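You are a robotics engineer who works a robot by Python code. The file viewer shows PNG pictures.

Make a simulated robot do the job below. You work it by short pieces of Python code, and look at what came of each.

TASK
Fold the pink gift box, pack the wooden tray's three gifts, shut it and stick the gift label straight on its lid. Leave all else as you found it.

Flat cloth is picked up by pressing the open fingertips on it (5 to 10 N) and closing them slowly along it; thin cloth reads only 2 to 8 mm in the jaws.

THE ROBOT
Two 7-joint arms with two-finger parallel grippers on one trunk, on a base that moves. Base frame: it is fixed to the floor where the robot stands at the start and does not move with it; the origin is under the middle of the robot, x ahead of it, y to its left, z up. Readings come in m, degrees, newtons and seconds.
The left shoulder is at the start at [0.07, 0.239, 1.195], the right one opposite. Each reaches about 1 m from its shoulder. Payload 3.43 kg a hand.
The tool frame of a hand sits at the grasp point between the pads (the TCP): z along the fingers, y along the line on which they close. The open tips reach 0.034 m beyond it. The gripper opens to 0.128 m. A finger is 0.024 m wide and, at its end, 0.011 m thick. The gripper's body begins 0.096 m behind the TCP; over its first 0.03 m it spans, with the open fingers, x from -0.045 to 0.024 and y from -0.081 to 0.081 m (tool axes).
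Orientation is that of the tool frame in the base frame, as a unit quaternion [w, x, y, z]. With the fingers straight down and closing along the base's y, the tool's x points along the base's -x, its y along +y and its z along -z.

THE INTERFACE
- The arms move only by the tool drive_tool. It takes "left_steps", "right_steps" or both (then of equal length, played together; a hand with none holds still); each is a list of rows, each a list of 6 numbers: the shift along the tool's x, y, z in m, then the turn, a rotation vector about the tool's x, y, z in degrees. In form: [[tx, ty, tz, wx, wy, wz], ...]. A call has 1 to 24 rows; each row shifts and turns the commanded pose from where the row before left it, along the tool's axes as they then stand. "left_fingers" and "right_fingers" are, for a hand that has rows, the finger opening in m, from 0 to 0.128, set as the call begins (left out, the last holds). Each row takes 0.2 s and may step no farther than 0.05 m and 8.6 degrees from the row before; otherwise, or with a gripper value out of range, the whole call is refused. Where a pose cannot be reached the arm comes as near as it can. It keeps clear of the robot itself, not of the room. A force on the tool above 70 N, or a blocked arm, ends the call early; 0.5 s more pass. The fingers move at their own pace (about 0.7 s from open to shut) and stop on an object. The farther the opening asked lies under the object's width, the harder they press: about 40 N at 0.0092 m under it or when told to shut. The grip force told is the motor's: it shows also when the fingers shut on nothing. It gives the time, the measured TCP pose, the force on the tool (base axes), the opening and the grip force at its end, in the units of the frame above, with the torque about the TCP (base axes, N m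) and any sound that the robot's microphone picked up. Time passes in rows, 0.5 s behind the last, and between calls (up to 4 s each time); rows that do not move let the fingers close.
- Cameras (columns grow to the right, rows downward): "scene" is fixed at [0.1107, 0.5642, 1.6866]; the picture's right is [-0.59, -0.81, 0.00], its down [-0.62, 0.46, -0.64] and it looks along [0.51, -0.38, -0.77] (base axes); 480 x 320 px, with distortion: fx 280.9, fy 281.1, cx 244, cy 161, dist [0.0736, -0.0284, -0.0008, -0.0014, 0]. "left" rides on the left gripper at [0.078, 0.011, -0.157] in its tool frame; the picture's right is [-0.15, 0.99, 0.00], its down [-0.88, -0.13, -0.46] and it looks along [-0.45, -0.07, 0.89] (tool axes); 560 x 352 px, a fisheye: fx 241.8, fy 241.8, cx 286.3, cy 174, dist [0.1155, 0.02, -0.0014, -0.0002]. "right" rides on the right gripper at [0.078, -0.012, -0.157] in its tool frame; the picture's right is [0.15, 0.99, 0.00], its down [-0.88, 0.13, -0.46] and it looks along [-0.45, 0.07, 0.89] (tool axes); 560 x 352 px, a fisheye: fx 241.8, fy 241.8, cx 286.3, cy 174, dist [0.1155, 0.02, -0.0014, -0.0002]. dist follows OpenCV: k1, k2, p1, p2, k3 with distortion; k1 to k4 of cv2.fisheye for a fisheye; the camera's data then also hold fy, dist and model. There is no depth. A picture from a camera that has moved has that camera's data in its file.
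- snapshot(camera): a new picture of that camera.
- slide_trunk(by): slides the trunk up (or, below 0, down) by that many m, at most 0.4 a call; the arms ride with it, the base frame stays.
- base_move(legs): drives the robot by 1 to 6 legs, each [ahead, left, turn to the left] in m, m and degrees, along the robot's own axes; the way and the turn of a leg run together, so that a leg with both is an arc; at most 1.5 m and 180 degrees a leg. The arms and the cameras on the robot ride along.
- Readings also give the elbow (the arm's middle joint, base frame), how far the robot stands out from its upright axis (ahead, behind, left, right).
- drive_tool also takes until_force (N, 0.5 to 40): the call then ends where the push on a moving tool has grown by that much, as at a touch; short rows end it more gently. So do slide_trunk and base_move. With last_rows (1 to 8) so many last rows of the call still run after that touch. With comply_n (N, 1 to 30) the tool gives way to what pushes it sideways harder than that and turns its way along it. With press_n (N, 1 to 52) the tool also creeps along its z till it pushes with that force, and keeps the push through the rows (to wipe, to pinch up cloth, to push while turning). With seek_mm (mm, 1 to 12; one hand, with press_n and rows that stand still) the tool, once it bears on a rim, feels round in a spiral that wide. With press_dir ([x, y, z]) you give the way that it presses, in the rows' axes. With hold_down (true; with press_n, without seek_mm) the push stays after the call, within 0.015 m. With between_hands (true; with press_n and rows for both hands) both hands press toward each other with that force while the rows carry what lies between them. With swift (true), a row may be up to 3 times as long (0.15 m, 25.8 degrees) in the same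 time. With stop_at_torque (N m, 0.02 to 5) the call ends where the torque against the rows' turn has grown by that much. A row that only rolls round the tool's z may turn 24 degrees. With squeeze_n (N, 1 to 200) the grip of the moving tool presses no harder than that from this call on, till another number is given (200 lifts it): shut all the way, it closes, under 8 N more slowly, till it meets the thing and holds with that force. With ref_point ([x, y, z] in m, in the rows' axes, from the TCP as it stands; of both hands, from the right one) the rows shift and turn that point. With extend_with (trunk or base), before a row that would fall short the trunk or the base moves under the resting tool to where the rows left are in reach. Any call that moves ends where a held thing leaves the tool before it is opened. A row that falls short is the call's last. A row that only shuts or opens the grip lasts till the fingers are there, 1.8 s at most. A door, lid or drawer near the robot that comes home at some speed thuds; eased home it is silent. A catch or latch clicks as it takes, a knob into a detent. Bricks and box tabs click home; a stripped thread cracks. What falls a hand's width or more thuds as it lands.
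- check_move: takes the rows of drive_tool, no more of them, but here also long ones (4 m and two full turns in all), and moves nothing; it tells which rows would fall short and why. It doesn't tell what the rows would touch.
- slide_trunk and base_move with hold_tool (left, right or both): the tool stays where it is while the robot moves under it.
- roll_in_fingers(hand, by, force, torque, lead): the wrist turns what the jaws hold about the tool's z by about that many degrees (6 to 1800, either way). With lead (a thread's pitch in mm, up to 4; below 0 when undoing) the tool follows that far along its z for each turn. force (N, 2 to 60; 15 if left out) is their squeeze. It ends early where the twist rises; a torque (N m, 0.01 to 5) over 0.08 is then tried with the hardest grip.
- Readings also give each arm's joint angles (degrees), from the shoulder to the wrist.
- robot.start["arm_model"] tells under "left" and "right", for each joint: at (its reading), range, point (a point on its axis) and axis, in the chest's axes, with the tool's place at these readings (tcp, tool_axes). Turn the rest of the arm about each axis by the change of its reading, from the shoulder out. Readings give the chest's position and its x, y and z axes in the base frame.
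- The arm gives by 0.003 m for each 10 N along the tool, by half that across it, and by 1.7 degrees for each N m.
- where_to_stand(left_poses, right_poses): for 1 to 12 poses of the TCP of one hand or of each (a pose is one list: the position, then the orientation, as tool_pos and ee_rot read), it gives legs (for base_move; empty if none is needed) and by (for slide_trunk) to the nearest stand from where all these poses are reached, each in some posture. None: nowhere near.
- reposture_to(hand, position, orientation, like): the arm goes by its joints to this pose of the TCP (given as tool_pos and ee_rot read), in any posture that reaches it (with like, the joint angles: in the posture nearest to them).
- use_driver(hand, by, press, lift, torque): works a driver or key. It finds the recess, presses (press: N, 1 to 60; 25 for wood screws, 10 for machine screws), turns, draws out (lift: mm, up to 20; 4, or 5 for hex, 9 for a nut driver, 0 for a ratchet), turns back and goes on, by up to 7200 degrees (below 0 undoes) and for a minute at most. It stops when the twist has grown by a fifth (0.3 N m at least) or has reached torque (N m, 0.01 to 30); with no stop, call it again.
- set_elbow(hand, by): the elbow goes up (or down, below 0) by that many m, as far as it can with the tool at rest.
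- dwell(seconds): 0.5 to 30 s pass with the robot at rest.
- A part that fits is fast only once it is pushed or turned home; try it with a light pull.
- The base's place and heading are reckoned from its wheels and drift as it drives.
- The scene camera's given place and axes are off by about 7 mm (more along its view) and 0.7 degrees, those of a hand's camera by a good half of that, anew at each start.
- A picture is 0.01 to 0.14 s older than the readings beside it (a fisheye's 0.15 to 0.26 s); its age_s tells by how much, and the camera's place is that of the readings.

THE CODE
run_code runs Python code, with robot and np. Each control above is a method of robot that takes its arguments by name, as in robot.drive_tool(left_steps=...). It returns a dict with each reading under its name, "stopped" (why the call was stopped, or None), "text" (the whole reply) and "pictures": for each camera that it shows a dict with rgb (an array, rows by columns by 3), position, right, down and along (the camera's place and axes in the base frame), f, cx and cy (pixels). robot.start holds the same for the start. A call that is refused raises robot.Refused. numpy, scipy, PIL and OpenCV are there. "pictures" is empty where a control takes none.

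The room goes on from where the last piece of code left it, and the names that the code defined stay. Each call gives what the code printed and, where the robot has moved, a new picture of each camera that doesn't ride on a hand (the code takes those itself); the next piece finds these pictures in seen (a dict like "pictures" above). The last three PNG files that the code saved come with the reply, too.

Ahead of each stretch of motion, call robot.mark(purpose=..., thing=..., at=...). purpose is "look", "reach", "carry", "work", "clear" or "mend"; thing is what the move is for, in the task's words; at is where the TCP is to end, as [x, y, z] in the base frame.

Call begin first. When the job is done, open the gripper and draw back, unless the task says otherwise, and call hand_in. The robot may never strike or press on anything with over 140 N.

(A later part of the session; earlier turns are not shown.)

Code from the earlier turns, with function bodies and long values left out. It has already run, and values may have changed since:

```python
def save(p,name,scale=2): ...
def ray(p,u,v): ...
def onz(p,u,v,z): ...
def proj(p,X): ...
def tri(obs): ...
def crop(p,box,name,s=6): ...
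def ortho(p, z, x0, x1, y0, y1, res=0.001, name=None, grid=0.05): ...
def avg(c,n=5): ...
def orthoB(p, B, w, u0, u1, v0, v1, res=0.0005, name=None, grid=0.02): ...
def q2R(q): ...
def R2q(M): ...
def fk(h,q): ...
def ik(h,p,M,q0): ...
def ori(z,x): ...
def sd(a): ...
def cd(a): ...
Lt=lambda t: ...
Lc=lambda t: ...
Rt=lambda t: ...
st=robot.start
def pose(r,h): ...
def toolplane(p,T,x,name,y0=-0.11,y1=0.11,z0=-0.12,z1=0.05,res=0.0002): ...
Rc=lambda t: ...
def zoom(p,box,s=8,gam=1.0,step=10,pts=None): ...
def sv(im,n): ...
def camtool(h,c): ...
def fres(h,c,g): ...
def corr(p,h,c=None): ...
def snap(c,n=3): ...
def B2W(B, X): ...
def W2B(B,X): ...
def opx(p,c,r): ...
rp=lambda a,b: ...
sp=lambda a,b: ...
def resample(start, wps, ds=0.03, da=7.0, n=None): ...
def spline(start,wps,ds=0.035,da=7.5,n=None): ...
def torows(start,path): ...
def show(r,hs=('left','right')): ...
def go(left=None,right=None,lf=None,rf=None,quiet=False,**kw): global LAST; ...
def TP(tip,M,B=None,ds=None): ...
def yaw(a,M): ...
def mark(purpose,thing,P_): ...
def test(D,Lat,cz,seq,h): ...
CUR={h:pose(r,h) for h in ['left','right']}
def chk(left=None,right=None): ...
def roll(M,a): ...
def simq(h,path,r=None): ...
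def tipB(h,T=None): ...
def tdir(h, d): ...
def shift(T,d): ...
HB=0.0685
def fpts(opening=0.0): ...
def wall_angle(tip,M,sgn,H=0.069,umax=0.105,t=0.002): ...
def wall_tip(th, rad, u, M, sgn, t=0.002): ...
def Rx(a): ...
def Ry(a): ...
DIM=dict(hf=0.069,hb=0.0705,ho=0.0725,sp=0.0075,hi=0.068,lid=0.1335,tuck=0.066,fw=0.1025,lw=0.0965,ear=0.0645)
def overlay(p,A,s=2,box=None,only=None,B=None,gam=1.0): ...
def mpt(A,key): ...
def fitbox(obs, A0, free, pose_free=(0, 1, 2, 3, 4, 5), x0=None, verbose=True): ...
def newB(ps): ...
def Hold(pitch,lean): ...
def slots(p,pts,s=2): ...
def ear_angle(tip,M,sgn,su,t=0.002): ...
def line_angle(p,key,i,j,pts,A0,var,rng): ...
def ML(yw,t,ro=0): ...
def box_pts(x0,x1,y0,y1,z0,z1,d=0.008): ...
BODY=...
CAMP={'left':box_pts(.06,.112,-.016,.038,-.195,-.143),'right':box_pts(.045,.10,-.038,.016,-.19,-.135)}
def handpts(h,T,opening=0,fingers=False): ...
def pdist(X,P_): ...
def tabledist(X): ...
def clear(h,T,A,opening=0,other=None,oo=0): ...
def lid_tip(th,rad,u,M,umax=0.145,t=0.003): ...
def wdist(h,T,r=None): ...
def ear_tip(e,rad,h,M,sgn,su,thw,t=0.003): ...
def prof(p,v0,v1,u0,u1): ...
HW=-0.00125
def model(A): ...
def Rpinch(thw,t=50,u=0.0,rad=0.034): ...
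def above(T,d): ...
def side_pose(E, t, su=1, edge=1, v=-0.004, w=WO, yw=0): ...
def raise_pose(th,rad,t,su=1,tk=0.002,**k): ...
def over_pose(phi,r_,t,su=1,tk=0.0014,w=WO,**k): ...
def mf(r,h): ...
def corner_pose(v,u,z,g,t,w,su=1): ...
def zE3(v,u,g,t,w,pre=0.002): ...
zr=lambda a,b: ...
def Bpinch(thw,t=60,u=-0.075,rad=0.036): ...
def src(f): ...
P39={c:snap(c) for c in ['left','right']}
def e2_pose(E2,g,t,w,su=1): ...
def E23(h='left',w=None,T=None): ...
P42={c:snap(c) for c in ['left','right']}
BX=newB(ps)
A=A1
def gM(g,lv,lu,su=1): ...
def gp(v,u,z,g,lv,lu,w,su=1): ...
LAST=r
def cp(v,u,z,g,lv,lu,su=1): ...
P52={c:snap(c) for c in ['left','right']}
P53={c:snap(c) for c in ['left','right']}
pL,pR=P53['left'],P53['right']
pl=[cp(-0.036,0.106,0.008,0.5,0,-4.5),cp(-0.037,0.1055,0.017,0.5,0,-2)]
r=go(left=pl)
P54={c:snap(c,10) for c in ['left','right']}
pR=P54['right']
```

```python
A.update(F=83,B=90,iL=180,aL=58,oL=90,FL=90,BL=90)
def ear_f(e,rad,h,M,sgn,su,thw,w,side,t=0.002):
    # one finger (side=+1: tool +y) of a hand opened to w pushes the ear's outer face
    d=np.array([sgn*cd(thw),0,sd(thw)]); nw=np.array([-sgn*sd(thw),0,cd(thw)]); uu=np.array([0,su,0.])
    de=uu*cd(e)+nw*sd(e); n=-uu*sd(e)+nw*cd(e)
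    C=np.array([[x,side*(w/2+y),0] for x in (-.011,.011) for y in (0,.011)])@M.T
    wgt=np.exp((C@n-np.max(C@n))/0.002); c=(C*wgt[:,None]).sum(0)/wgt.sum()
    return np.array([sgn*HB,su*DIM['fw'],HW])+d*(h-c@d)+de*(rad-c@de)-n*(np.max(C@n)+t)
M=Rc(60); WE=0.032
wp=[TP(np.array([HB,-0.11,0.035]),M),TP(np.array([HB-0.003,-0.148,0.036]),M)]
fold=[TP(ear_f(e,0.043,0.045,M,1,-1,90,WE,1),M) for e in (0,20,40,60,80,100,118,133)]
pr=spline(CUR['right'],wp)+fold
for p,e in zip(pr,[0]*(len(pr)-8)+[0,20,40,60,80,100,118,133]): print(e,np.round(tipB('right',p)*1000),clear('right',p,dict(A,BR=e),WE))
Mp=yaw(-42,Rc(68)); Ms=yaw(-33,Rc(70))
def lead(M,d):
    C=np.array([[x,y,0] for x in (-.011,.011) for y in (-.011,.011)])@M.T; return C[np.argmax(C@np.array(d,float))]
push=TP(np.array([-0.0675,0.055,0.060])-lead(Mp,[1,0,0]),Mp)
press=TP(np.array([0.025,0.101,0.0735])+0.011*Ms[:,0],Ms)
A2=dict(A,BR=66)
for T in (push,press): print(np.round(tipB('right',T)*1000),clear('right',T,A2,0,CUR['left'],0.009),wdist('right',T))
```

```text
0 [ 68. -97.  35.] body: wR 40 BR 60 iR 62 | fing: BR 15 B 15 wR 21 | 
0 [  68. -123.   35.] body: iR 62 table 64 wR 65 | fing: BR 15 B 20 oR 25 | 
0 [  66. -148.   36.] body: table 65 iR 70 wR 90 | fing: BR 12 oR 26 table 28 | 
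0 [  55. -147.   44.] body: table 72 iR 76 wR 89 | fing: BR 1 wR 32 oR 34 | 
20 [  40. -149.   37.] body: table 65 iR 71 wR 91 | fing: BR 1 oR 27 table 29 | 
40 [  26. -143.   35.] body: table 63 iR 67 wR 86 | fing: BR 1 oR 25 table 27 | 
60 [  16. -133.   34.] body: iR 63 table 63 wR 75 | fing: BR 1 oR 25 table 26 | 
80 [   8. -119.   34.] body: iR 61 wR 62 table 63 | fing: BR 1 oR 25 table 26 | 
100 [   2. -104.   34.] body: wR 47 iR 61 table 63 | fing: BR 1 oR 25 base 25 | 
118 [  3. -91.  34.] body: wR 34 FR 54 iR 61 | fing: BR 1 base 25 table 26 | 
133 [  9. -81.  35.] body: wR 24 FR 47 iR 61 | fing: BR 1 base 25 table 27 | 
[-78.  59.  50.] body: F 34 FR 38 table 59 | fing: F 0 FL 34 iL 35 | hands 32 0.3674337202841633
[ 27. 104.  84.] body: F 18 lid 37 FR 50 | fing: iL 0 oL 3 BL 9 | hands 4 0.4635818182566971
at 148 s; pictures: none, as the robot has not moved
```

```python
from scipy.spatial import cKDTree
print(BODY.min(0),BODY.max(0),CAMP['right'].min(0),CAMP['right'].max(0))
def hh(Tr,Tl,wr=0,wl=0.009):
    a=np.vstack([handpts('right',Tr),handpts('right',Tr,wr,True)]); b=np.vstack([handpts('left',Tl),handpts('left',Tl,wl,True)])
    d,i=cKDTree(a).query(b); k=d.argmin(); return round(d[k]*1000),np.round(a[i[k]]*1000),np.round(b[k]*1000)
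Tl=pose(LAST,'left')
for yw,t,ro,v in [(-33,70,0,.025),(-25,72,0,.025),(-20,74,0,.02),(-15,74,0,.01),(-20,74,0,.01),(-12,75,0,.005),(-20,74,-15,.02),(-20,74,15,.02),(0,70,90,.025),(0,70,-90,.025),(-10,70,-90,.025),(-10,70,90,.025)]:
    Ms=yaw(yw,roll(Rc(t),ro)); T=TP(np.array([v,0.101,0.0735])-lead(Ms,[0,0,-1])*[0,1,1],Ms)
    print(yw,t,ro,v,clear('right',T,A2,0),hh(T,Tl))
```

```text
[-0.045 -0.074 -0.28 ] [ 0.045  0.074 -0.096] [ 0.045 -0.038 -0.19 ] [ 0.1    0.016 -0.135]
-33 70 0 0.025 body: F 18 lid 39 FR 48 | fing: iL 0 oL 7 BL 13 |  (11, array([-66.,  22., 151.]), array([-60.,  30., 151.]))
-25 72 0 0.025 body: F 14 lid 21 B 36 | fing: iL 0 oL 7 BL 12 |  (18, array([-70.,  15., 147.]), array([-60.,  30., 151.]))
-20 74 0 0.02 body: F 9 lid 15 B 26 | fing: iL 0 oL 7 BL 13 |  (21, array([-10.,  68., 108.]), array([-24.,  83., 107.]))
-15 74 0 0.01 body: F 9 lid 13 B 23 | fing: iL 0 oL 7 BL 14 |  (17, array([-7., 78., 92.]), array([-24.,  83.,  92.]))
-20 74 0 0.01 body: F 9 lid 25 FR 33 | fing: iL 0 oL 7 BL 15 |  (15, array([-10.,  78.,  79.]), array([-24.,  83.,  80.]))
-12 75 0 0.005 body: F 8 lid 12 B 20 | fing: iL 0 oL 7 FL 14 |  (14, array([-10.,  82.,  78.]), array([-24.,  84.,  77.]))
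-20 74 -15 0.02 body: F 1 lid 13 FR 29 | fing: iL 0 oL 7 BL 14 |  (18, array([-12.,  70., 106.]), array([-24.,  83., 105.]))
-20 74 15 0.02 body: lid 14 F 23 wR 35 | fing: iL 0 oL 6 BL 9 |  (15, array([-66.,  17., 159.]), array([-60.,  30., 159.]))
0 70 90 0.025 body: lid 2 tuck 3 wR 3 | fing: iL 0 oL 7 BL 9 |  (22, array([ 13.,  24., 131.]), array([  9.,  31., 152.]))
0 70 -90 0.025 body: lid 0 tuck 0 B 1 | fing: iL 0 oL 7 BL 9 |  (22, array([ 13.,  24., 131.]), array([  9.,  31., 152.]))
-10 70 -90 0.025 body: lid 9 tuck 10 B 24 | fing: iL 0 oL 4 BL 9 |  (18, array([-15.,  15., 198.]), array([-14.,  34., 198.]))
-10 70 90 0.025 body: wR 0 lid 0 tuck 9 | fing: iL 0 oL 7 BL 11 |  (18, array([-36.,  15., 198.]), array([-37.,  34., 198.]))
at 148 s; pictures: none, as the robot has not moved
```

```python
Ms=yaw(-22,Rc(73)); Mp=yaw(-38,Rc(70))
def pressT(v,u,w): return TP(np.array([v,u,w])+0.011*Ms[:,0],Ms)
def pushT(v,u,w): return TP(np.array([v,u,w])-lead(Mp,[1,0,0]),Mp)
t_end=tipB('right',pr[-1])
tr=spline(pr[-1],[TP(t_end+[-0.002,-0.002,0.03],Rc(60)),TP(np.array([-0.012,-0.078,0.092]),yaw(-8,Rc(62))),TP(np.array([-0.06,-0.02,0.092]),yaw(-24,Rc(66))),pushT(-0.092,0.035,0.085),pushT(-0.090,0.05,0.060)])
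ps_=spline(tr[-1],[pushT(-0.0675,0.052,0.060)],ds=0.008)
hop=spline(ps_[-1],[pushT(-0.076,0.05,0.075),pushT(-0.068,0.048,0.098),pressT(-0.01,0.05,0.088),pressT(0.02,0.08,0.085),pressT(0.022,0.101,0.081)])
for nm,P_ in (('tr',tr),('ps',ps_),('hop',hop),('press',[pressT(0.022,0.101,0.0735),pressT(0.022,0.101,0.069)])):
    for p in P_: print(nm,np.round(tipB('right',p)*1000),clear('right',p,A2,0.0 if nm!='tr' else 0.015),hh(p,Tl)[0])
chk(right=pr+tr[:6]); chk(right=pr[-1:]+tr+ps_+hop+[pressT(0.022,0.101,0.069)]); simq('right',pr+tr+ps_+hop)
```

```text
tr [  7. -83.  67.] body: wR 26 FR 64 lid 88 | fing: BR 10 wR 35 lid 41 |  131
tr [-10. -79.  92.] body: wR 35 FR 73 lid 95 | fing: BR 40 F 49 FR 51 |  114
tr [-29. -62.  92.] body: wR 51 FR 62 F 94 | fing: F 32 FR 38 BR 58 |  97
tr [-49. -35.  92.] body: FR 49 F 74 wR 79 | fing: F 16 FR 43 base 82 |  74
tr [-68. -10.  91.] body: FR 40 F 60 BR 94 | fing: F 13 FR 46 base 81 |  60
tr [-91.  16.  86.] body: FR 37 F 50 table 95 | fing: F 7 FR 64 base 76 |  60
tr [-103.   37.   76.] body: FR 52 F 53 table 81 | fing: F 14 table 67 FL 67 |  66
tr [-101.   54.   50.] body: F 45 FR 47 table 54 | fing: F 7 table 41 base 44 |  54
ps [-93.  54.  50.] body: F 38 FR 40 table 54 | fing: F 6 table 41 base 43 |  48
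ps [-86.  55.  50.] body: F 31 FR 33 table 54 | fing: F 0 base 41 table 41 |  42
ps [-78.  56.  50.] body: F 23 FR 26 table 54 | fing: F 0 FL 38 base 39 |  37
hop [-84.  53.  79.] body: F 36 FR 36 table 84 | fing: F 1 iL 48 FL 48 |  42
hop [-66.  50.  92.] body: F 25 FR 26 oR 94 | fing: F 13 iL 49 FL 52 |  33
hop [-33.  48.  97.] body: F 27 FR 31 BR 63 | fing: F 32 iL 52 FL 56 |  27
hop [-7. 54. 99.] body: F 26 FR 36 BR 41 | fing: iL 48 F 48 FL 54 |  23
hop [16. 75. 96.] body: lid 23 F 24 wR 34 | fing: iL 27 oL 34 lid 38 |  24
hop [ 23. 104.  92.] body: lid 16 F 19 B 33 | fing: iL 7 oL 11 BL 17 |  18
press [ 23. 104.  84.] body: F 11 lid 16 B 29 | fing: iL 0 oL 3 BL 10 |  19
press [ 23. 104.  80.] body: F 7 lid 16 B 28 | fing: iL 0 oL 2 BL 6 |  19
every row is in reach
every row is in reach
2 [ 50.  50. -59.  82. -55.  61. -78.] 0.0 elb [-0.24 -0.53  0.21]
5 [ 47.  54. -59.  90. -56.  56. -76.] 0.0 elb [-0.26 -0.55  0.22]
8 [ 47.  54. -61.  97. -60.  50. -70.] 0.0 elb [-0.26 -0.55  0.21]
11 [ 50.  53. -62. 100. -63.  49. -63.] 0.0 elb [-0.25 -0.54  0.22]
14 [  37.   56.  -57.  126. -112.   30.   -8.] 0.0 elb [-0.3  -0.56  0.19]
17 [   9.   31.  -40.  139. -161.   52.   15.] 0.0 elb [-0.4  -0.43  0.02]
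20 [   6.   25.  -37.  134. -160.   50.    7.] 0.0 elb [-0.42 -0.4  -0.  ]
23 [  14.   29.  -36.  134. -149.   52.    6.] 0.0 elb [-0.37 -0.41  0.02]
26 [  30.   32.  -43.  114. -118.   39.  -16.] 0.0 elb [-0.27 -0.42  0.08]
27 [  31.   28.  -44.  111. -121.   40.  -15.] 0.0 elb [-0.26 -0.4   0.07]
at 148 s; pictures: scene
```

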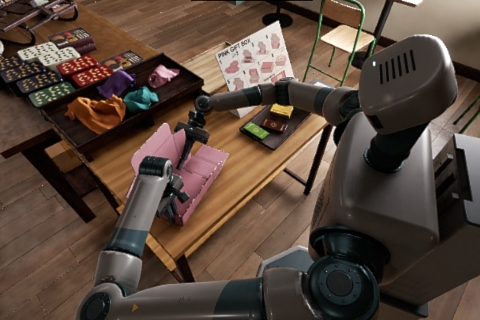

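```python
Mp=yaw(-6,Rc(56)); Ms=yaw(-20,Rc(73))
def pushT(v,u,w): return TP(np.array([v-0.0115,u,w]),Mp)
tr=spline(pr[-1],[TP(t_end+[-0.002,-0.002,0.03],Rc(60)),TP(np.array([-0.014,-0.076,0.093]),yaw(-2,Rc(59))),TP(np.array([-0.06,-0.035,0.097]),yaw(-4,Rc(57))),pushT(-0.089,0.010,0.084),pushT(-0.088,0.032,0.052)])
ps_=spline(tr[-1],[pushT(-0.0675,0.034,0.052)],ds=0.008)
hop=spline(ps_[-1],[pushT(-0.077,0.026,0.066),pushT(-0.070,0.020,0.096),pressT(-0.015,0.045,0.089),pressT(0.018,0.078,0.085),pressT(0.020,0.101,0.081)])
for nm,P_ in (('tr',tr),('ps',ps_),('hop',hop),('press',[pressT(0.02,0.101,0.0735),pressT(0.02,0.101,0.069)])):
    for p in P_: print(nm,np.round(tipB('right',p)*1000),clear('right',p,A2,0.0),hh(p,Tl)[0])
chk(right=pr[-1:]+tr+ps_+hop+[pressT(0.02,0.101,0.069)]); simq('right',pr+tr+ps_+hop)
```

```text
tr [  6. -83.  67.] body: wR 26 FR 65 lid 87 | fing: BR 15 wR 42 lid 47 |  131
tr [-13. -76.  93.] body: wR 21 FR 80 lid 81 | fing: BR 48 F 54 FR 57 |  111
tr [-37. -58.  96.] body: wR 31 lid 69 tuck 74 | fing: F 34 FR 46 BR 70 |  92
tr [-62. -33.  97.] body: wR 57 lid 68 FR 70 | fing: F 20 FR 52 base 88 |  72
tr [-88.  -8.  92.] body: FR 63 F 71 BR 84 | fing: F 14 FR 61 base 83 |  61
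tr [-101.   13.   81.] body: FR 51 F 53 BR 82 | fing: F 14 FR 67 table 74 |  64
tr [-100.   32.   52.] body: F 20 FR 21 BR 64 | fing: F 10 table 45 base 48 |  61
ps [-93.  33.  52.] body: F 20 FR 21 BR 59 | fing: F 3 table 45 base 45 |  56
ps [-86.  33.  52.] body: F 20 FR 21 BR 55 | fing: F 0 base 43 table 45 |  52
ps [-79.  34.  52.] body: F 20 FR 21 BR 51 | fing: F 2 base 43 table 45 |  48
hop [-87.  24.  81.] body: F 49 FR 50 BR 75 | fing: F 3 FR 70 base 72 |  54
hop [-76.  20.  97.] body: F 61 FR 61 lid 78 | fing: F 19 FR 78 iL 83 |  41
hop [-56.  25.  98.] body: F 49 FR 50 BR 67 | fing: F 22 FR 75 iL 77 |  37
hop [-32.  37.  99.] body: F 36 FR 39 BR 51 | fing: F 38 iL 66 FL 70 |  33
hop [-10.  51.  99.] body: F 26 FR 35 BR 39 | fing: F 48 iL 51 FL 56 |  25
hop [15. 74. 96.] body: lid 19 F 24 wR 30 | fing: iL 29 oL 36 lid 40 |  25
hop [ 21. 104.  92.] body: lid 13 F 19 B 30 | fing: iL 7 oL 11 BL 17 |  19
press [ 21. 104.  84.] body: F 12 lid 13 B 26 | fing: iL 0 oL 4 BL 10 |  19
press [ 21. 104.  80.] body: F 8 lid 14 B 25 | fing: iL 0 oL 2 BL 7 |  19
every row is in reach
2 [ 50.  50. -59.  82. -55.  61. -78.] 0.0 elb [-0.24 -0.53  0.21]
5 [ 47.  54. -59.  90. -56.  56. -76.] 0.0 elb [-0.26 -0.55  0.22]
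8 [ 47.  54. -61.  97. -60.  50. -70.] 0.0 elb [-0.26 -0.55  0.21]
11 [ 50.  53. -62. 100. -63.  50. -63.] 0.0 elb [-0.25 -0.54  0.22]
14 [ 54.  55. -68. 120. -84.  40. -33.] 0.0 elb [-0.25 -0.55  0.24]
17 [  49.   47.  -70.  124. -108.   39.  -13.] 0.0 elb [-0.23 -0.51  0.19]
20 [  50.   46.  -71.  120. -105.   39.  -17.] 0.0 elb [-0.23 -0.5   0.2 ]
23 [  48.   49.  -66.  123. -108.   33.  -11.] 0.0 elb [-0.24 -0.52  0.2 ]
26 [  43.   40.  -62.  113. -117.   25.   -7.] 0.0 elb [-0.23 -0.47  0.15]
27 [  43.   35.  -61.  110. -120.   27.   -6.] 0.0 elb [-0.22 -0.44  0.13]
at 148 s; pictures: scene
```

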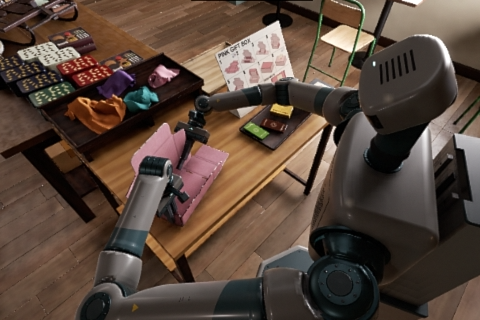

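```python
mark('work','pink gift box: back right ear',pr[-1])
r=go(right=pr,rf=WE)
show(r,['left'])
A['BR']=130
P55={c:snap(c) for c in ['left','right']}
sv(overlay(P55['right'],A,2),'a.png')
sv(overlay(P55['left'],A,2),'b.png')
```

```text
t 151.0 stopped: None
right tip(v,u,w) [  8.2 -81.5  35.1] z [ 0.01  0.86 -0.5 ] F [ 0.1 -0.3 -0.4] M [-0.05  0.01 -0.05] w 0.0326 0.1 q [ 48.  52. -63.  98. -63.  49. -67.] err [-0.7 -0.2  0.6] 0.4
  | right joints allow a turn about the tool's z of: [310.0, -110.0]
t 151.0 stopped: None
left tip(v,u,w) [-36.  105.5  22.4] z [ 0.    0.01 -1.  ] F [-0.6  2.1 11.3] M [-0.96 -0.24 -0.15] w 0.0085 39.2 q [ 73.  23. -82. 103.  74. -95.  74.] err [0.8 0.8 5.4] 1.4
  | right joints allow a turn about the tool's z of: [310.0, -110.0]
at 151 s; pictures: scene, a.png, b.png
```

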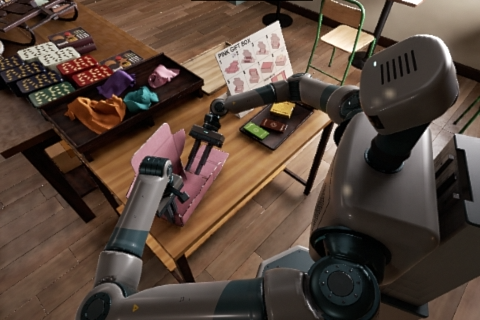

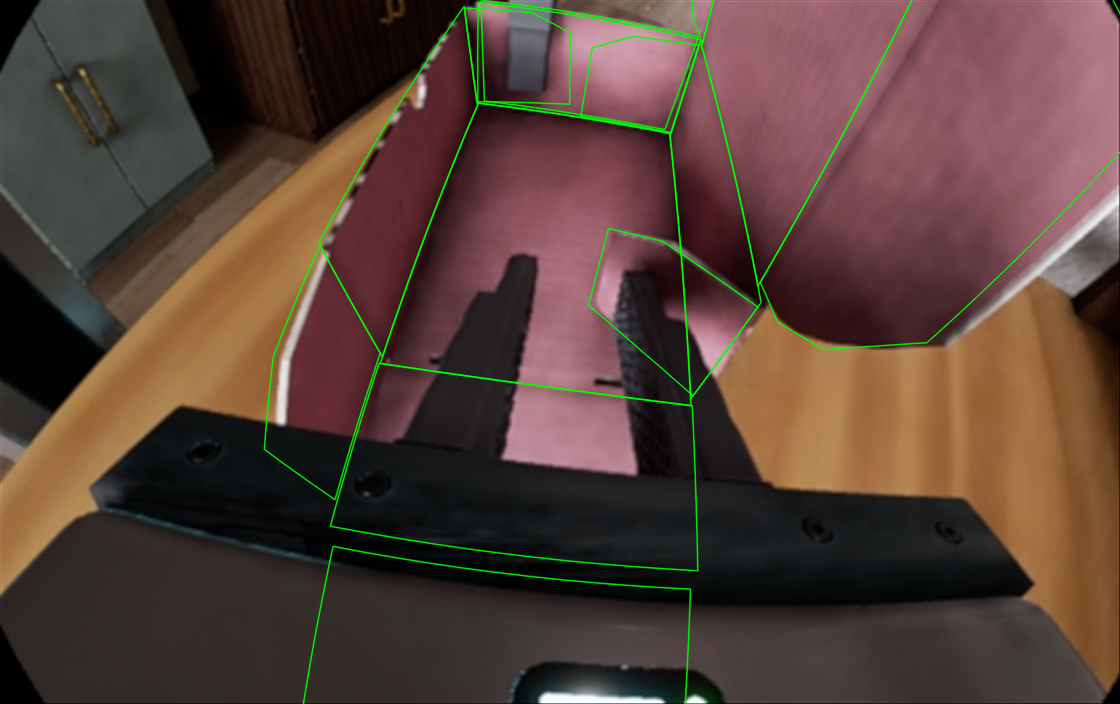

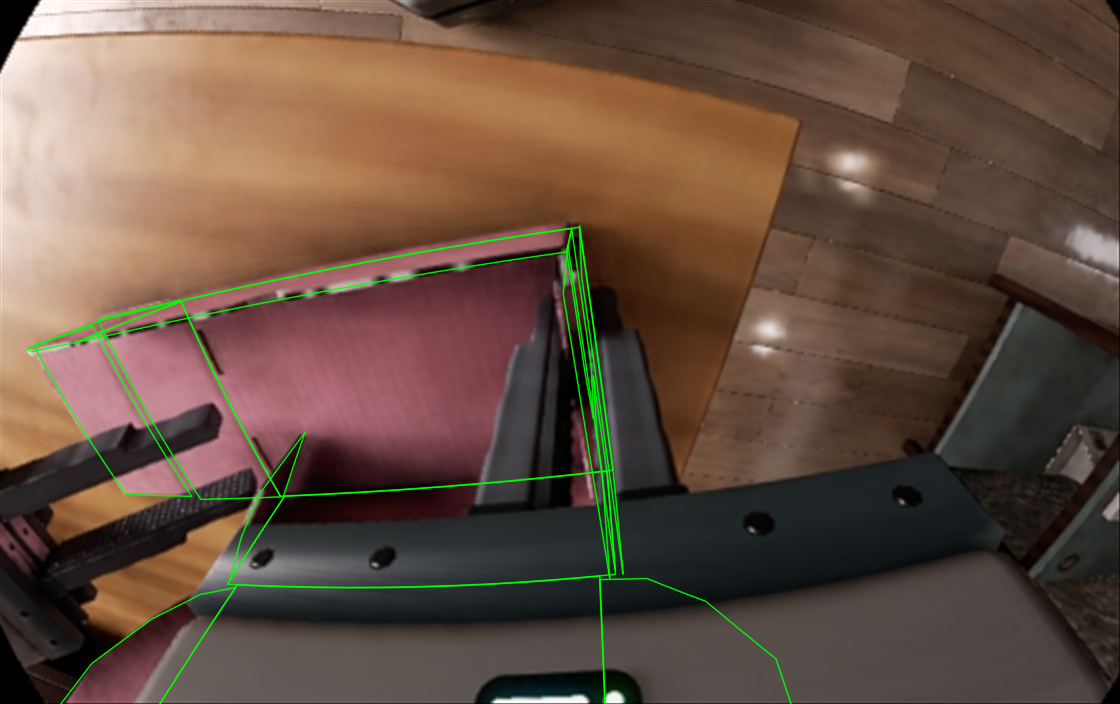

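```python
A['lid']=0
e140=TP(ear_f(140,0.043,0.055,Rc(60),1,-1,90,WE,1),Rc(60)); t_end=tipB('right',e140)
tr=[e140]+spline(e140,[TP(t_end+[-0.004,-0.004,0.026],Rc(60)),TP(np.array([-0.014,-0.074,0.093]),yaw(-2,Rc(59)))])
tr2=spline(tr[-1],[TP(np.array([-0.06,-0.035,0.097]),yaw(-4,Rc(57))),pushT(-0.089,0.010,0.084),pushT(-0.088,0.032,0.052)])
for p in tr: print(np.round(tipB('right',p)*1000),clear('right',p,A,WE))
mark('reach','pink gift box: front wall',tr2[-1])
r=go(right=tr,quiet=True)
r=go(right=tr2,rf=0.0,squeeze_n=200)
show(r,['left'])
A['BR']=68
P56={c:snap(c) for c in ['left','right']}
sv(overlay(P56['right'],A,2),'a.png')
sv(overlay(P56['left'],A,2),'b.png')
```

```text
[ 12. -77.  45.] body: wR 20 FR 49 iR 72 | fing: BR 0 wR 23 B 25 | 
[  8. -82.  73.] body: wR 24 FR 68 lid 85 | fing: BR 9 wR 28 lid 33 | 
[-14. -74.  93.] body: wR 21 FR 79 lid 79 | fing: BR 30 F 38 FR 44 | 
t 154.2 stopped: None
right tip(v,u,w) [-100.    32.2   51.1] z [ 0.09  0.83 -0.56] F [-0.1 -0.2 -0.6] M [-0.01  0.    0.02] w 0.0002 28.5 q [  51.   48.  -74.  124. -109.   37.  -11.] err [-0.5  0.1 -1. ] 0.2
  | right joints allow a turn about the tool's z of: [220.0, -230.0]
t 154.2 stopped: None
left tip(v,u,w) [-36.  105.5  22.4] z [ 0.    0.01 -1.  ] F [-1.1  0.6 10.8] M [-0.98 -0.19 -0.17] w 0.0085 39.8 q [ 73.  23. -82. 103.  74. -95.  74.] err [0.8 0.8 5.4] 1.4
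  | right joints allow a turn about the tool's z of: [220.0, -230.0]
at 154 s; pictures: scene, a.png, b.png
```

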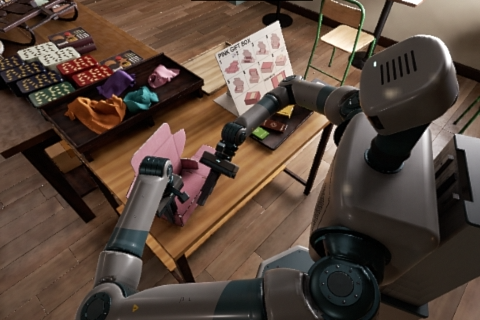

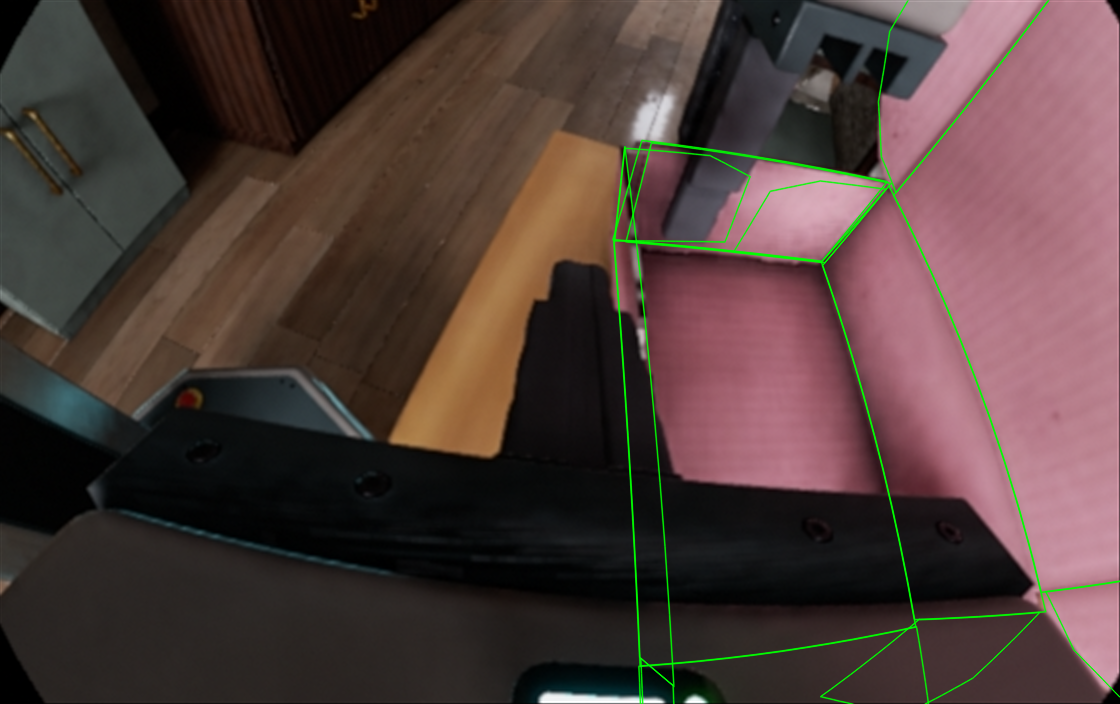

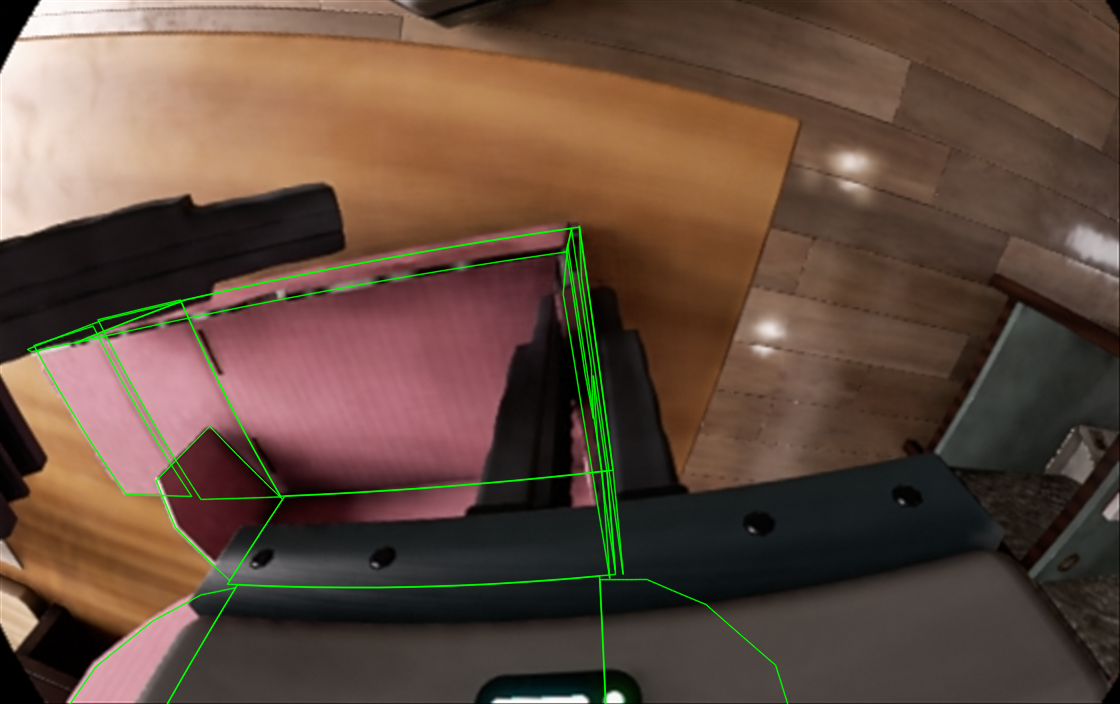

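```python
ps_=spline(CUR['right'],[pushT(-0.0665,0.034,0.052)],ds=0.007)
lp=[cp(-0.0365,0.1055,0.016,0.5,0,-1.2)]
mark('work','pink gift box: front wall',ps_[-1])
r=go(left=lp,right=ps_+[ps_[-1]],squeeze_n=22)
A['F']=90
P57={c:snap(c) for c in ['left','right']}
sv(overlay(P57['right'],A,4,box=(250,40,480,200)),'a.png')
sv(overlay(P57['left'],A,4,box=(80,80,340,270)),'b.png')
```

```text
t 155.5 stopped: None
left tip(v,u,w) [-33.4 107.   22. ] z [ 0.    0.01 -1.  ] F [ 6.9  3.9 13.1] M [-0.47 -0.21  0.47] w 0.0083 21.9 q [ 73.  23. -82. 103.  74. -95.  74.] err [3.1 1.8 6. ] 1.5
right tip(v,u,w) [-81.7  34.2  50.2] z [ 0.07  0.83 -0.56] F [-12.6  -4.    0.8] M [0.01 0.11 0.3 ] w 0.0002 27.8 q [  53.   47.  -74.  121. -104.   37.  -16.] err [-3.2  0.2 -1.8] 0.8
  | left joints allow a turn about the tool's z of: [240.0, -100.0]
  | right joints allow a turn about the tool's z of: [200.0, -230.0]
at 156 s; pictures: scene, a.png, b.png
```

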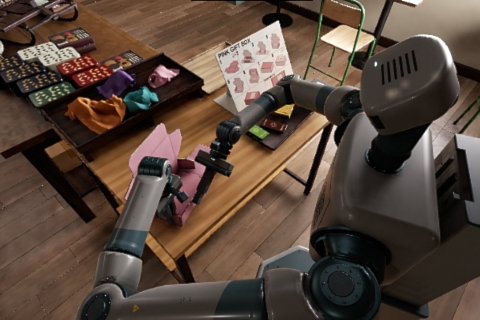

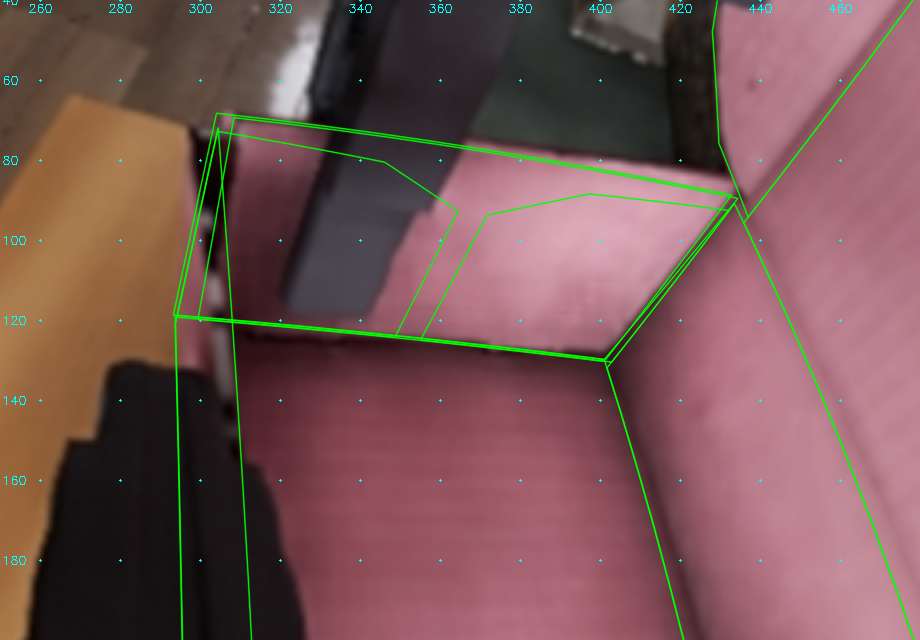

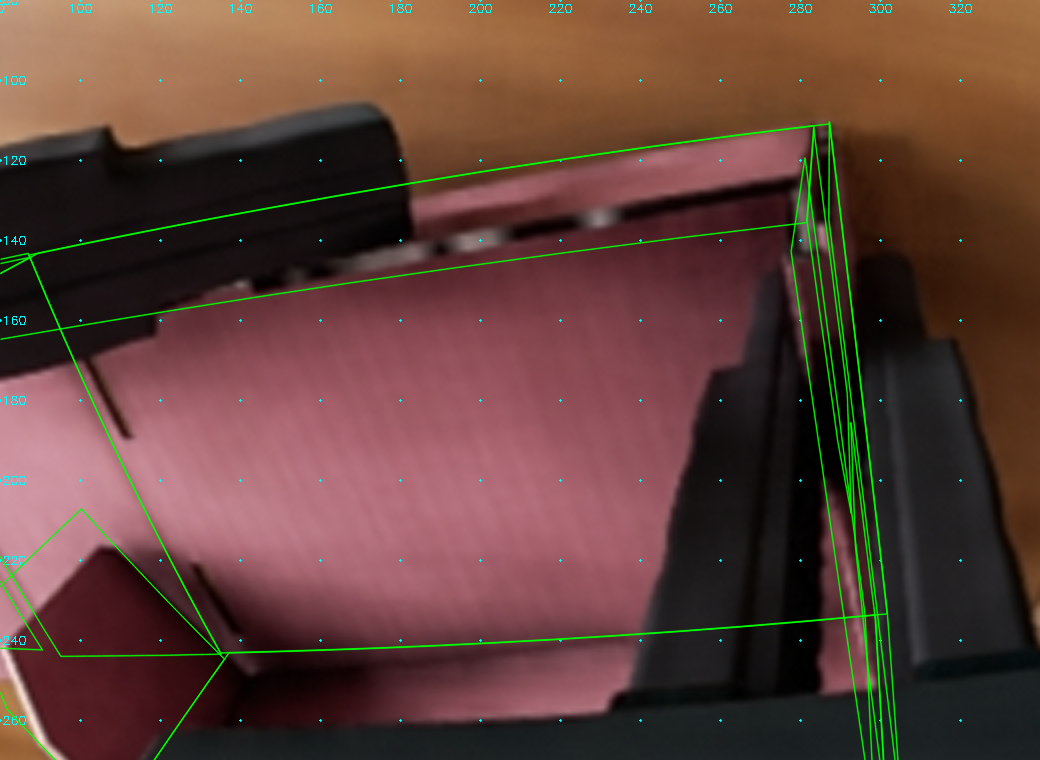

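```python
Mp=yaw(-8,Rc(62))
ps_=spline(CUR['right'],[pushT(-0.078,0.042,0.053),pushT(-0.080,0.07,0.056),pushT(-0.078,0.088,0.056),pushT(-0.0665,0.089,0.056)],ds=0.015)
for p in ps_: print(np.round(tipB('right',p)*1000),clear('right',p,dict(A,F=83),0.0),hh(p,Tl))
chk(right=ps_)
```

```text
[-90.  42.  53.] body: F 7 FR 10 BR 54 | fing: F 1 base 45 table 45 |  (48, array([-78.,  46.,  64.]), array([-48.,  83.,  67.]))
[-93.  54.  55.] body: F 8 FR 17 BR 62 | fing: F 4 iL 45 FL 45 |  (42, array([-81.,  58.,  65.]), array([-48.,  83.,  67.]))
[-91.  71.  56.] body: F 10 FR 26 BR 69 | fing: F 2 FL 28 iL 29 |  (33, array([-80.,  75.,  67.]), array([-48.,  83.,  67.]))
[-90.  86.  56.] body: F 10 FR 33 BR 75 | fing: F 1 FL 13 iL 16 |  (31, array([-79.,  90.,  67.]), array([-48.,  89.,  65.]))
[-78.  89.  56.] body: F 10 FR 35 BR 70 | fing: F 0 iL 8 FL 9 |  (19, array([-66.,  93.,  67.]), array([-48.,  89.,  65.]))
every row is in reach
at 156 s; pictures: scene
```

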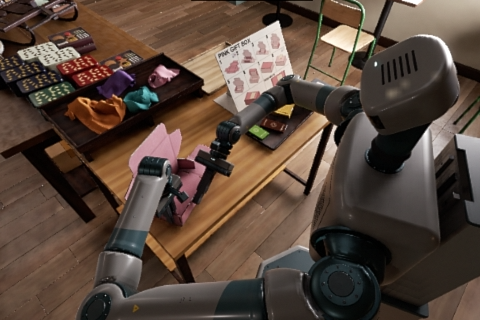

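```python
Mp=yaw(-8,Rc(58))
ps_=spline(CUR['right'],[pushT(-0.078,0.042,0.053),pushT(-0.080,0.07,0.056),pushT(-0.078,0.088,0.056),pushT(-0.072,0.089,0.056),pushT(-0.066,0.089,0.056)],ds=0.012)
print([ (clear('right',p,dict(A,F=85),0.0)[:14],hh(p,Tl)[0]) for p in ps_[-3:]])
lp=[cp(-0.0365,0.1055,0.020,0.5,0,-1.0)]
mark('work','pink gift box: front wall',ps_[-1])
r=go(left=lp,right=ps_+[ps_[-1]],squeeze_n=10)
P58={c:snap(c) for c in ['left','right']}
sv(overlay(P58['right'],A,4,box=(250,40,480,200)),'a.png')
sv(overlay(P58['left'],A,4,box=(80,80,340,270)),'b.png')
```

```text
[('body: F 19 FR ', 32), ('body: F 19 FR ', 29), ('body: F 19 FR ', 18)]
t 157.5 stopped: None
left tip(v,u,w) [-32.  108.3  22.2] z [ 0.    0.01 -1.  ] F [12.5  5.5  4.4] M [-0.36 -0.01 -0.08] w 0.0089 11.6 q [ 73.  24. -82. 103.  74. -95.  73.] err [4.3 3.1 2.2] 0.5
right tip(v,u,w) [-82.5  89.5  54.8] z [ 0.11  0.84 -0.54] F [-13.8  -6.3   1.6] M [-0.03  0.07  0.35] w 0.0002 27.7 q [  51.   40.  -73.  121. -116.   39.   -4.] err [-4.6  0.5 -1. ] 0.8
  | left joints allow a turn about the tool's z of: [240.0, -100.0]
  | right joints allow a turn about the tool's z of: [210.0, -230.0]
at 158 s; pictures: scene, a.png, b.png
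```

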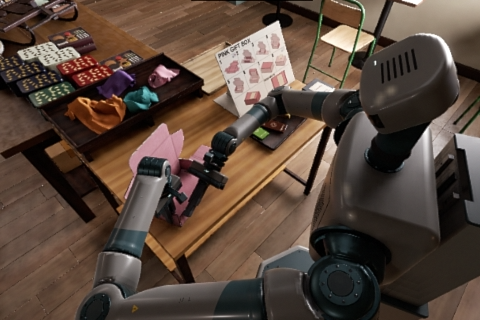

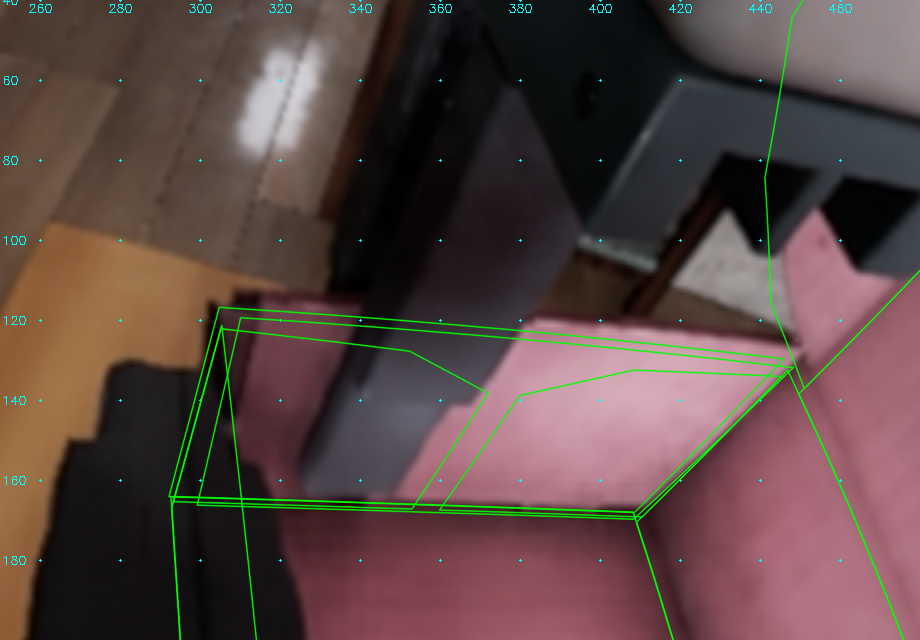

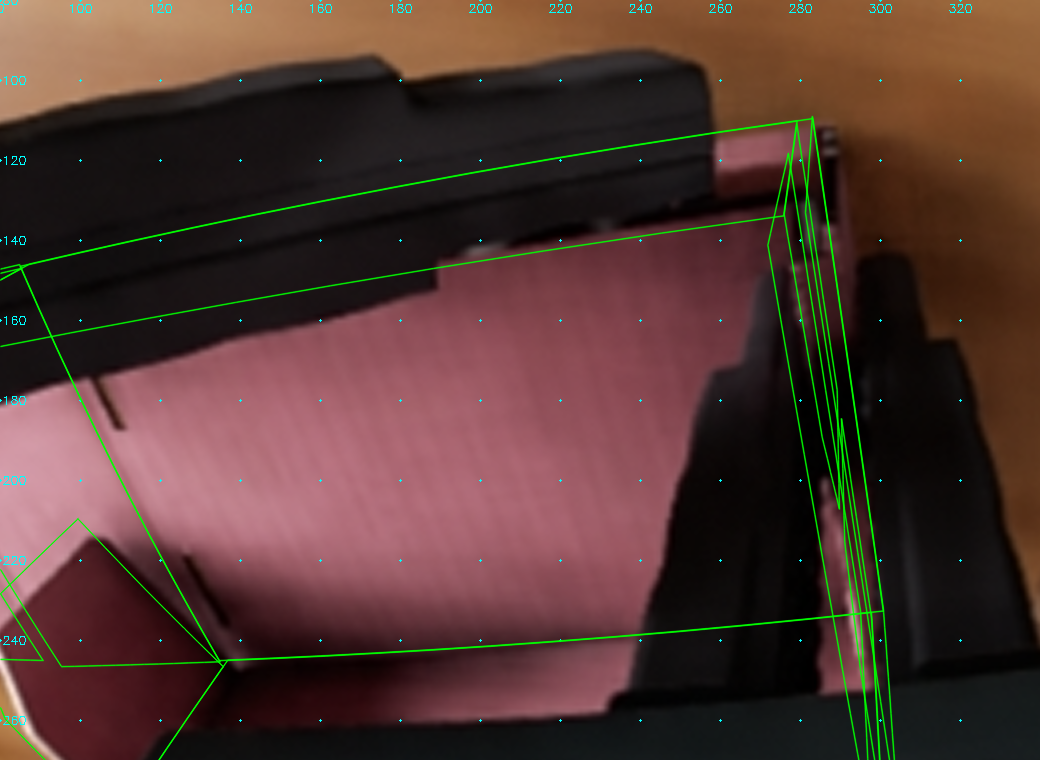

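```python
ps_=[pushT(-0.0635,0.088,0.056),pushT(-0.061,0.087,0.056)]
r=go(right=ps_+[ps_[-1]]); show(r,['left'])
P59={c:snap(c) for c in ['left','right']}
sv(zoom(P59['left'],(230,95,320,165),12,gam=0.6),'a.png')
sv(zoom(P58['left'],(230,95,320,165),12,gam=0.6),'b.png')
sv(zoom(P56['left'],(230,95,320,165),12,gam=0.6),'c.png')
```

```text
t 158.7 stopped: None
right tip(v,u,w) [-76.2  89.3  54.5] z [ 0.1   0.84 -0.54] F [-13.6  -2.6   1.4] M [0.   0.09 0.39] w 0.0002 27.7 q [  51.   40.  -73.  120. -115.   38.   -6.] err [-3.2  2.4 -1.2] 1.0
  | right joints allow a turn about the tool's z of: [210.0, -230.0]
t 158.7 stopped: None
left tip(v,u,w) [-31.6 108.3  21.1] z [ 0.    0.01 -1.  ] F [12.7  3.1  3.6] M [-0.35 -0.17  0.01] w 0.0089 11.0 q [ 73.  24. -82. 103.  74. -95.  73.] err [4.8 3.  1.1] 0.6
  | right joints allow a turn about the tool's z of: [210.0, -230.0]
at 159 s; pictures: scene, a.png, b.png, c.png
```

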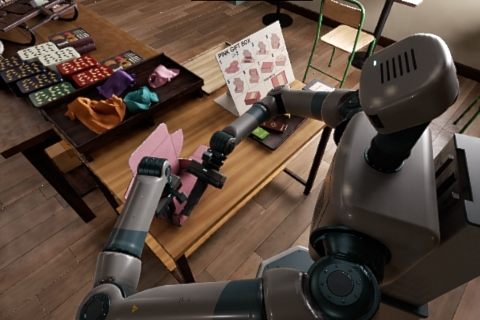

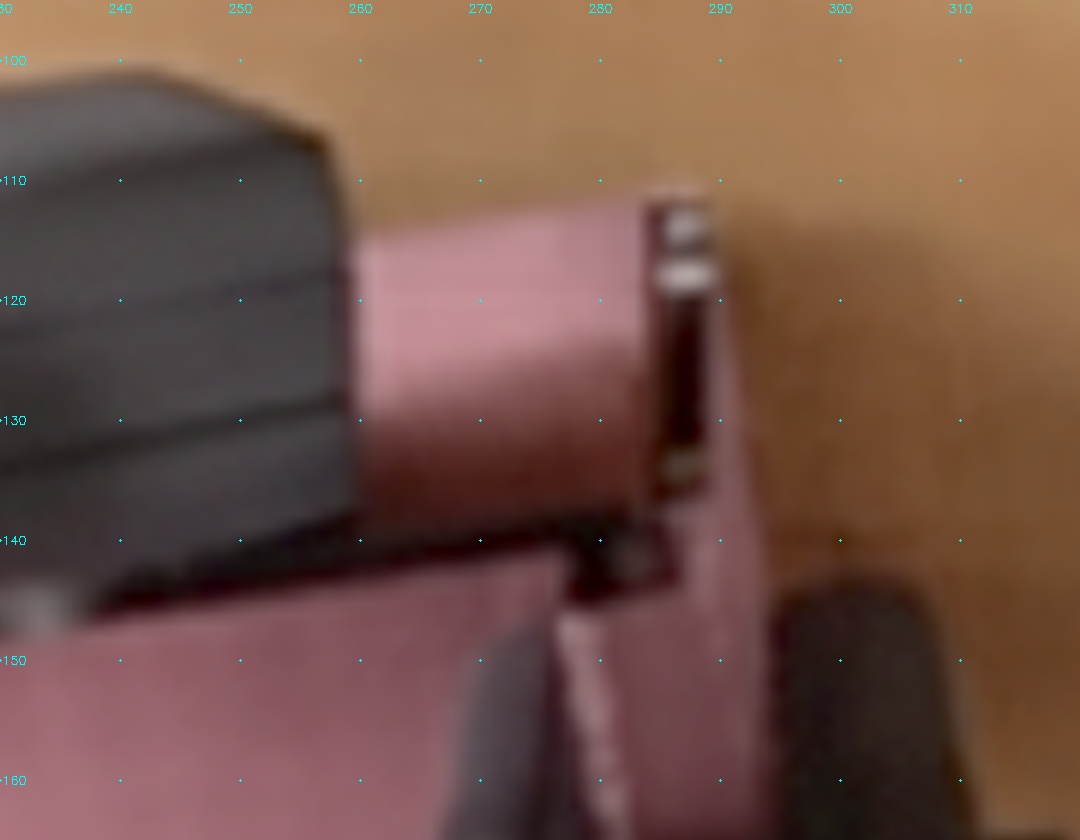

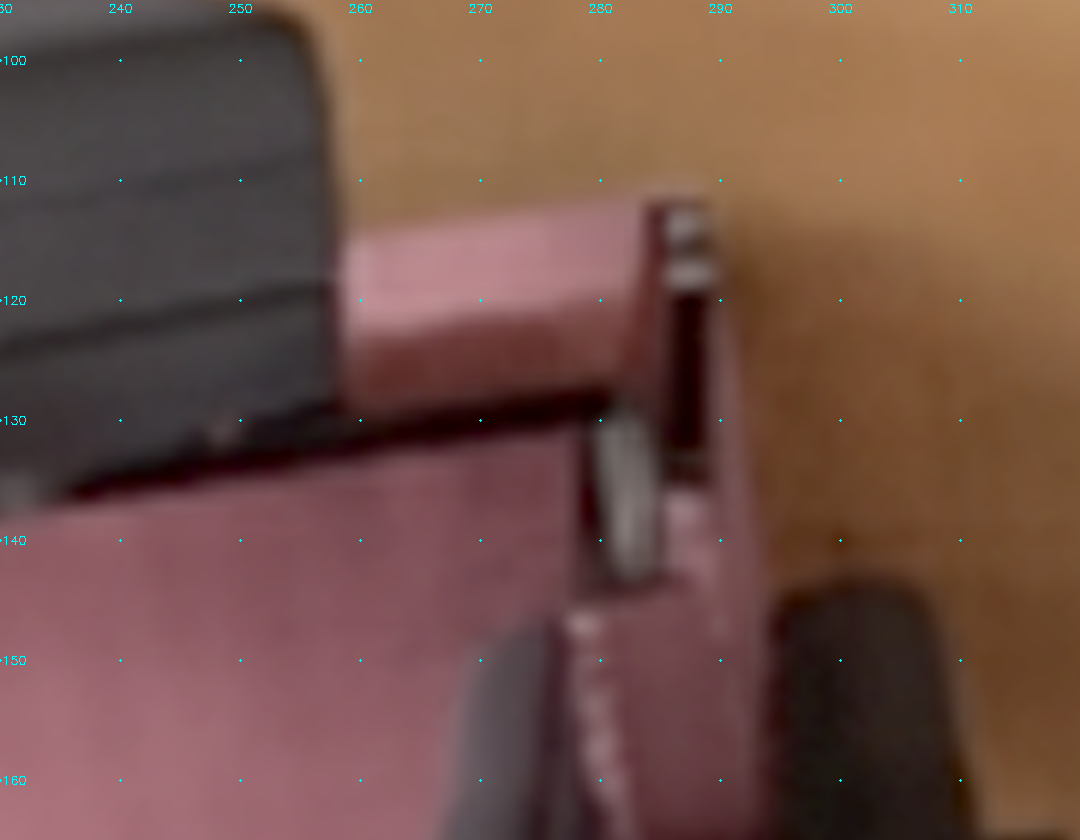

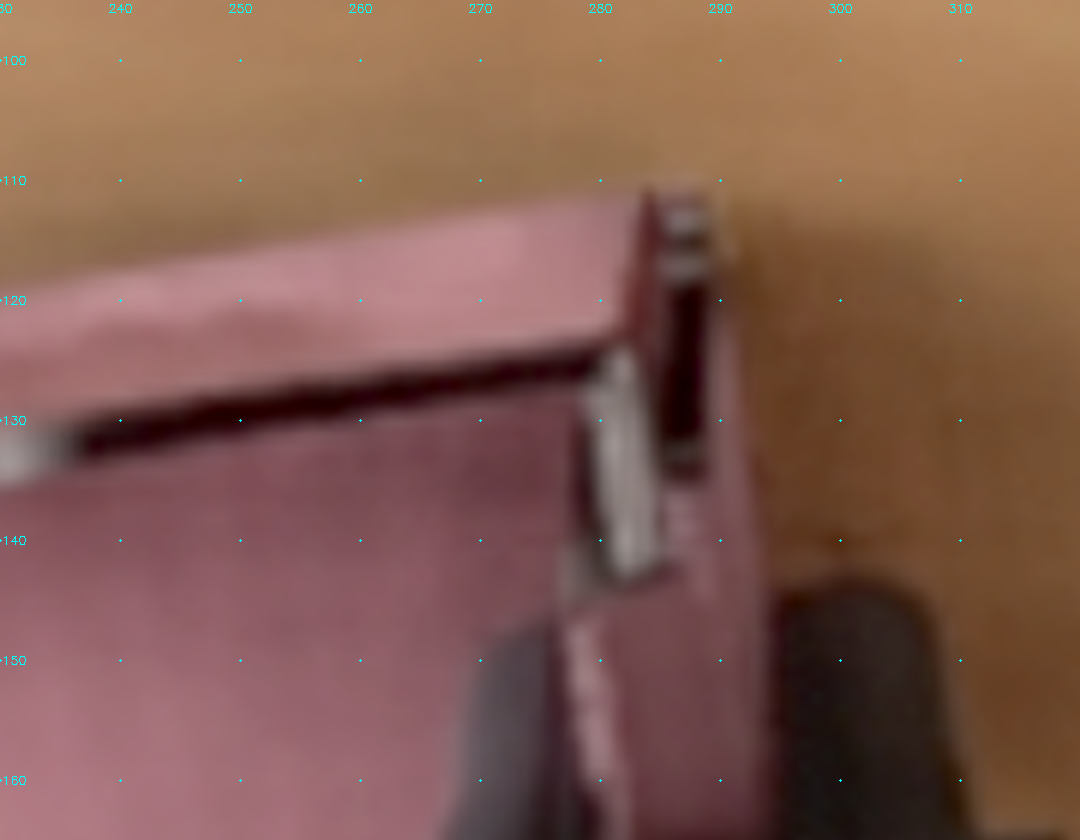

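```python
A['F']=90
hop=spline(CUR['right'],[pushT(-0.075,0.075,0.060),pushT(-0.075,0.045,0.085),pushT(-0.062,0.028,0.098),pressT(-0.012,0.048,0.089),pressT(0.018,0.078,0.085),pressT(0.020,0.102,0.081)])
for p in hop: print(np.round(tipB('right',p)*1000),clear('right',p,A,0.0),hh(p,Tl)[0])
chk(right=hop)
mark('reach','pink gift box: top of the left wall',hop[-1])
r=go(right=hop); show(r,['left'])
P60={c:snap(c) for c in ['left','right']}
sv(overlay(P60['right'],A,5,box=(170,60,420,220),gam=0.7),'a.png')
sv(overlay(P60['left'],A,4,box=(80,80,340,270),gam=0.7),'b.png')
sv(zoom(P60['left'],(230,190,330,270),12,gam=0.5),'c.png')
```

```text
[-89.  63.  68.] body: F 31 FR 42 BR 79 | fing: F 10 iL 35 FL 38 |  34
[-82.  37.  92.] body: F 55 FR 56 BR 81 | fing: F 14 iL 66 FL 71 |  38
[-61.  27.  99.] body: F 54 FR 55 BR 72 | fing: F 21 iL 76 FR 78 |  36
[-37.  35. 100.] body: F 41 FR 42 BR 55 | fing: F 28 iL 68 FL 73 |  32
[-12.  50. 100.] body: F 27 FR 35 BR 39 | fing: F 41 iL 52 FL 58 |  26
[14. 73. 97.] body: F 23 lid 25 wR 35 | fing: iL 30 oL 37 BL 42 |  25
[ 21. 105.  92.] body: lid 17 F 18 B 30 | fing: iL 7 oL 10 BL 17 |  18
every row is in reach
t 161.1 stopped: None
right tip(v,u,w) [ 21.6 105.2  89.5] z [ 0.33  0.9  -0.3 ] F [0.2 0.6 0.8] M [0.01 0.03 0.03] w 0.0002 28.5 q [  45.   36.  -64.  111. -124.   25.   -1.] err [ 0.4  0.2 -1.9] 0.4
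  | right joints allow a turn about the tool's z of: [220.0, -220.0]
t 161.1 stopped: None
left tip(v,u,w) [-34.3 106.6  22.3] z [ 0.    0.01 -1.  ] F [ 0.4 -0.8  5.1] M [-0.35 -0.14  0.16] w 0.0088 11.2 q [ 73.  24. -82. 103.  74. -95.  74.] err [2.1 1.3 2.3] 0.7
  | right joints allow a turn about the tool's z of: [220.0, -220.0]
at 161 s; pictures: scene, a.png, b.png, c.png
```

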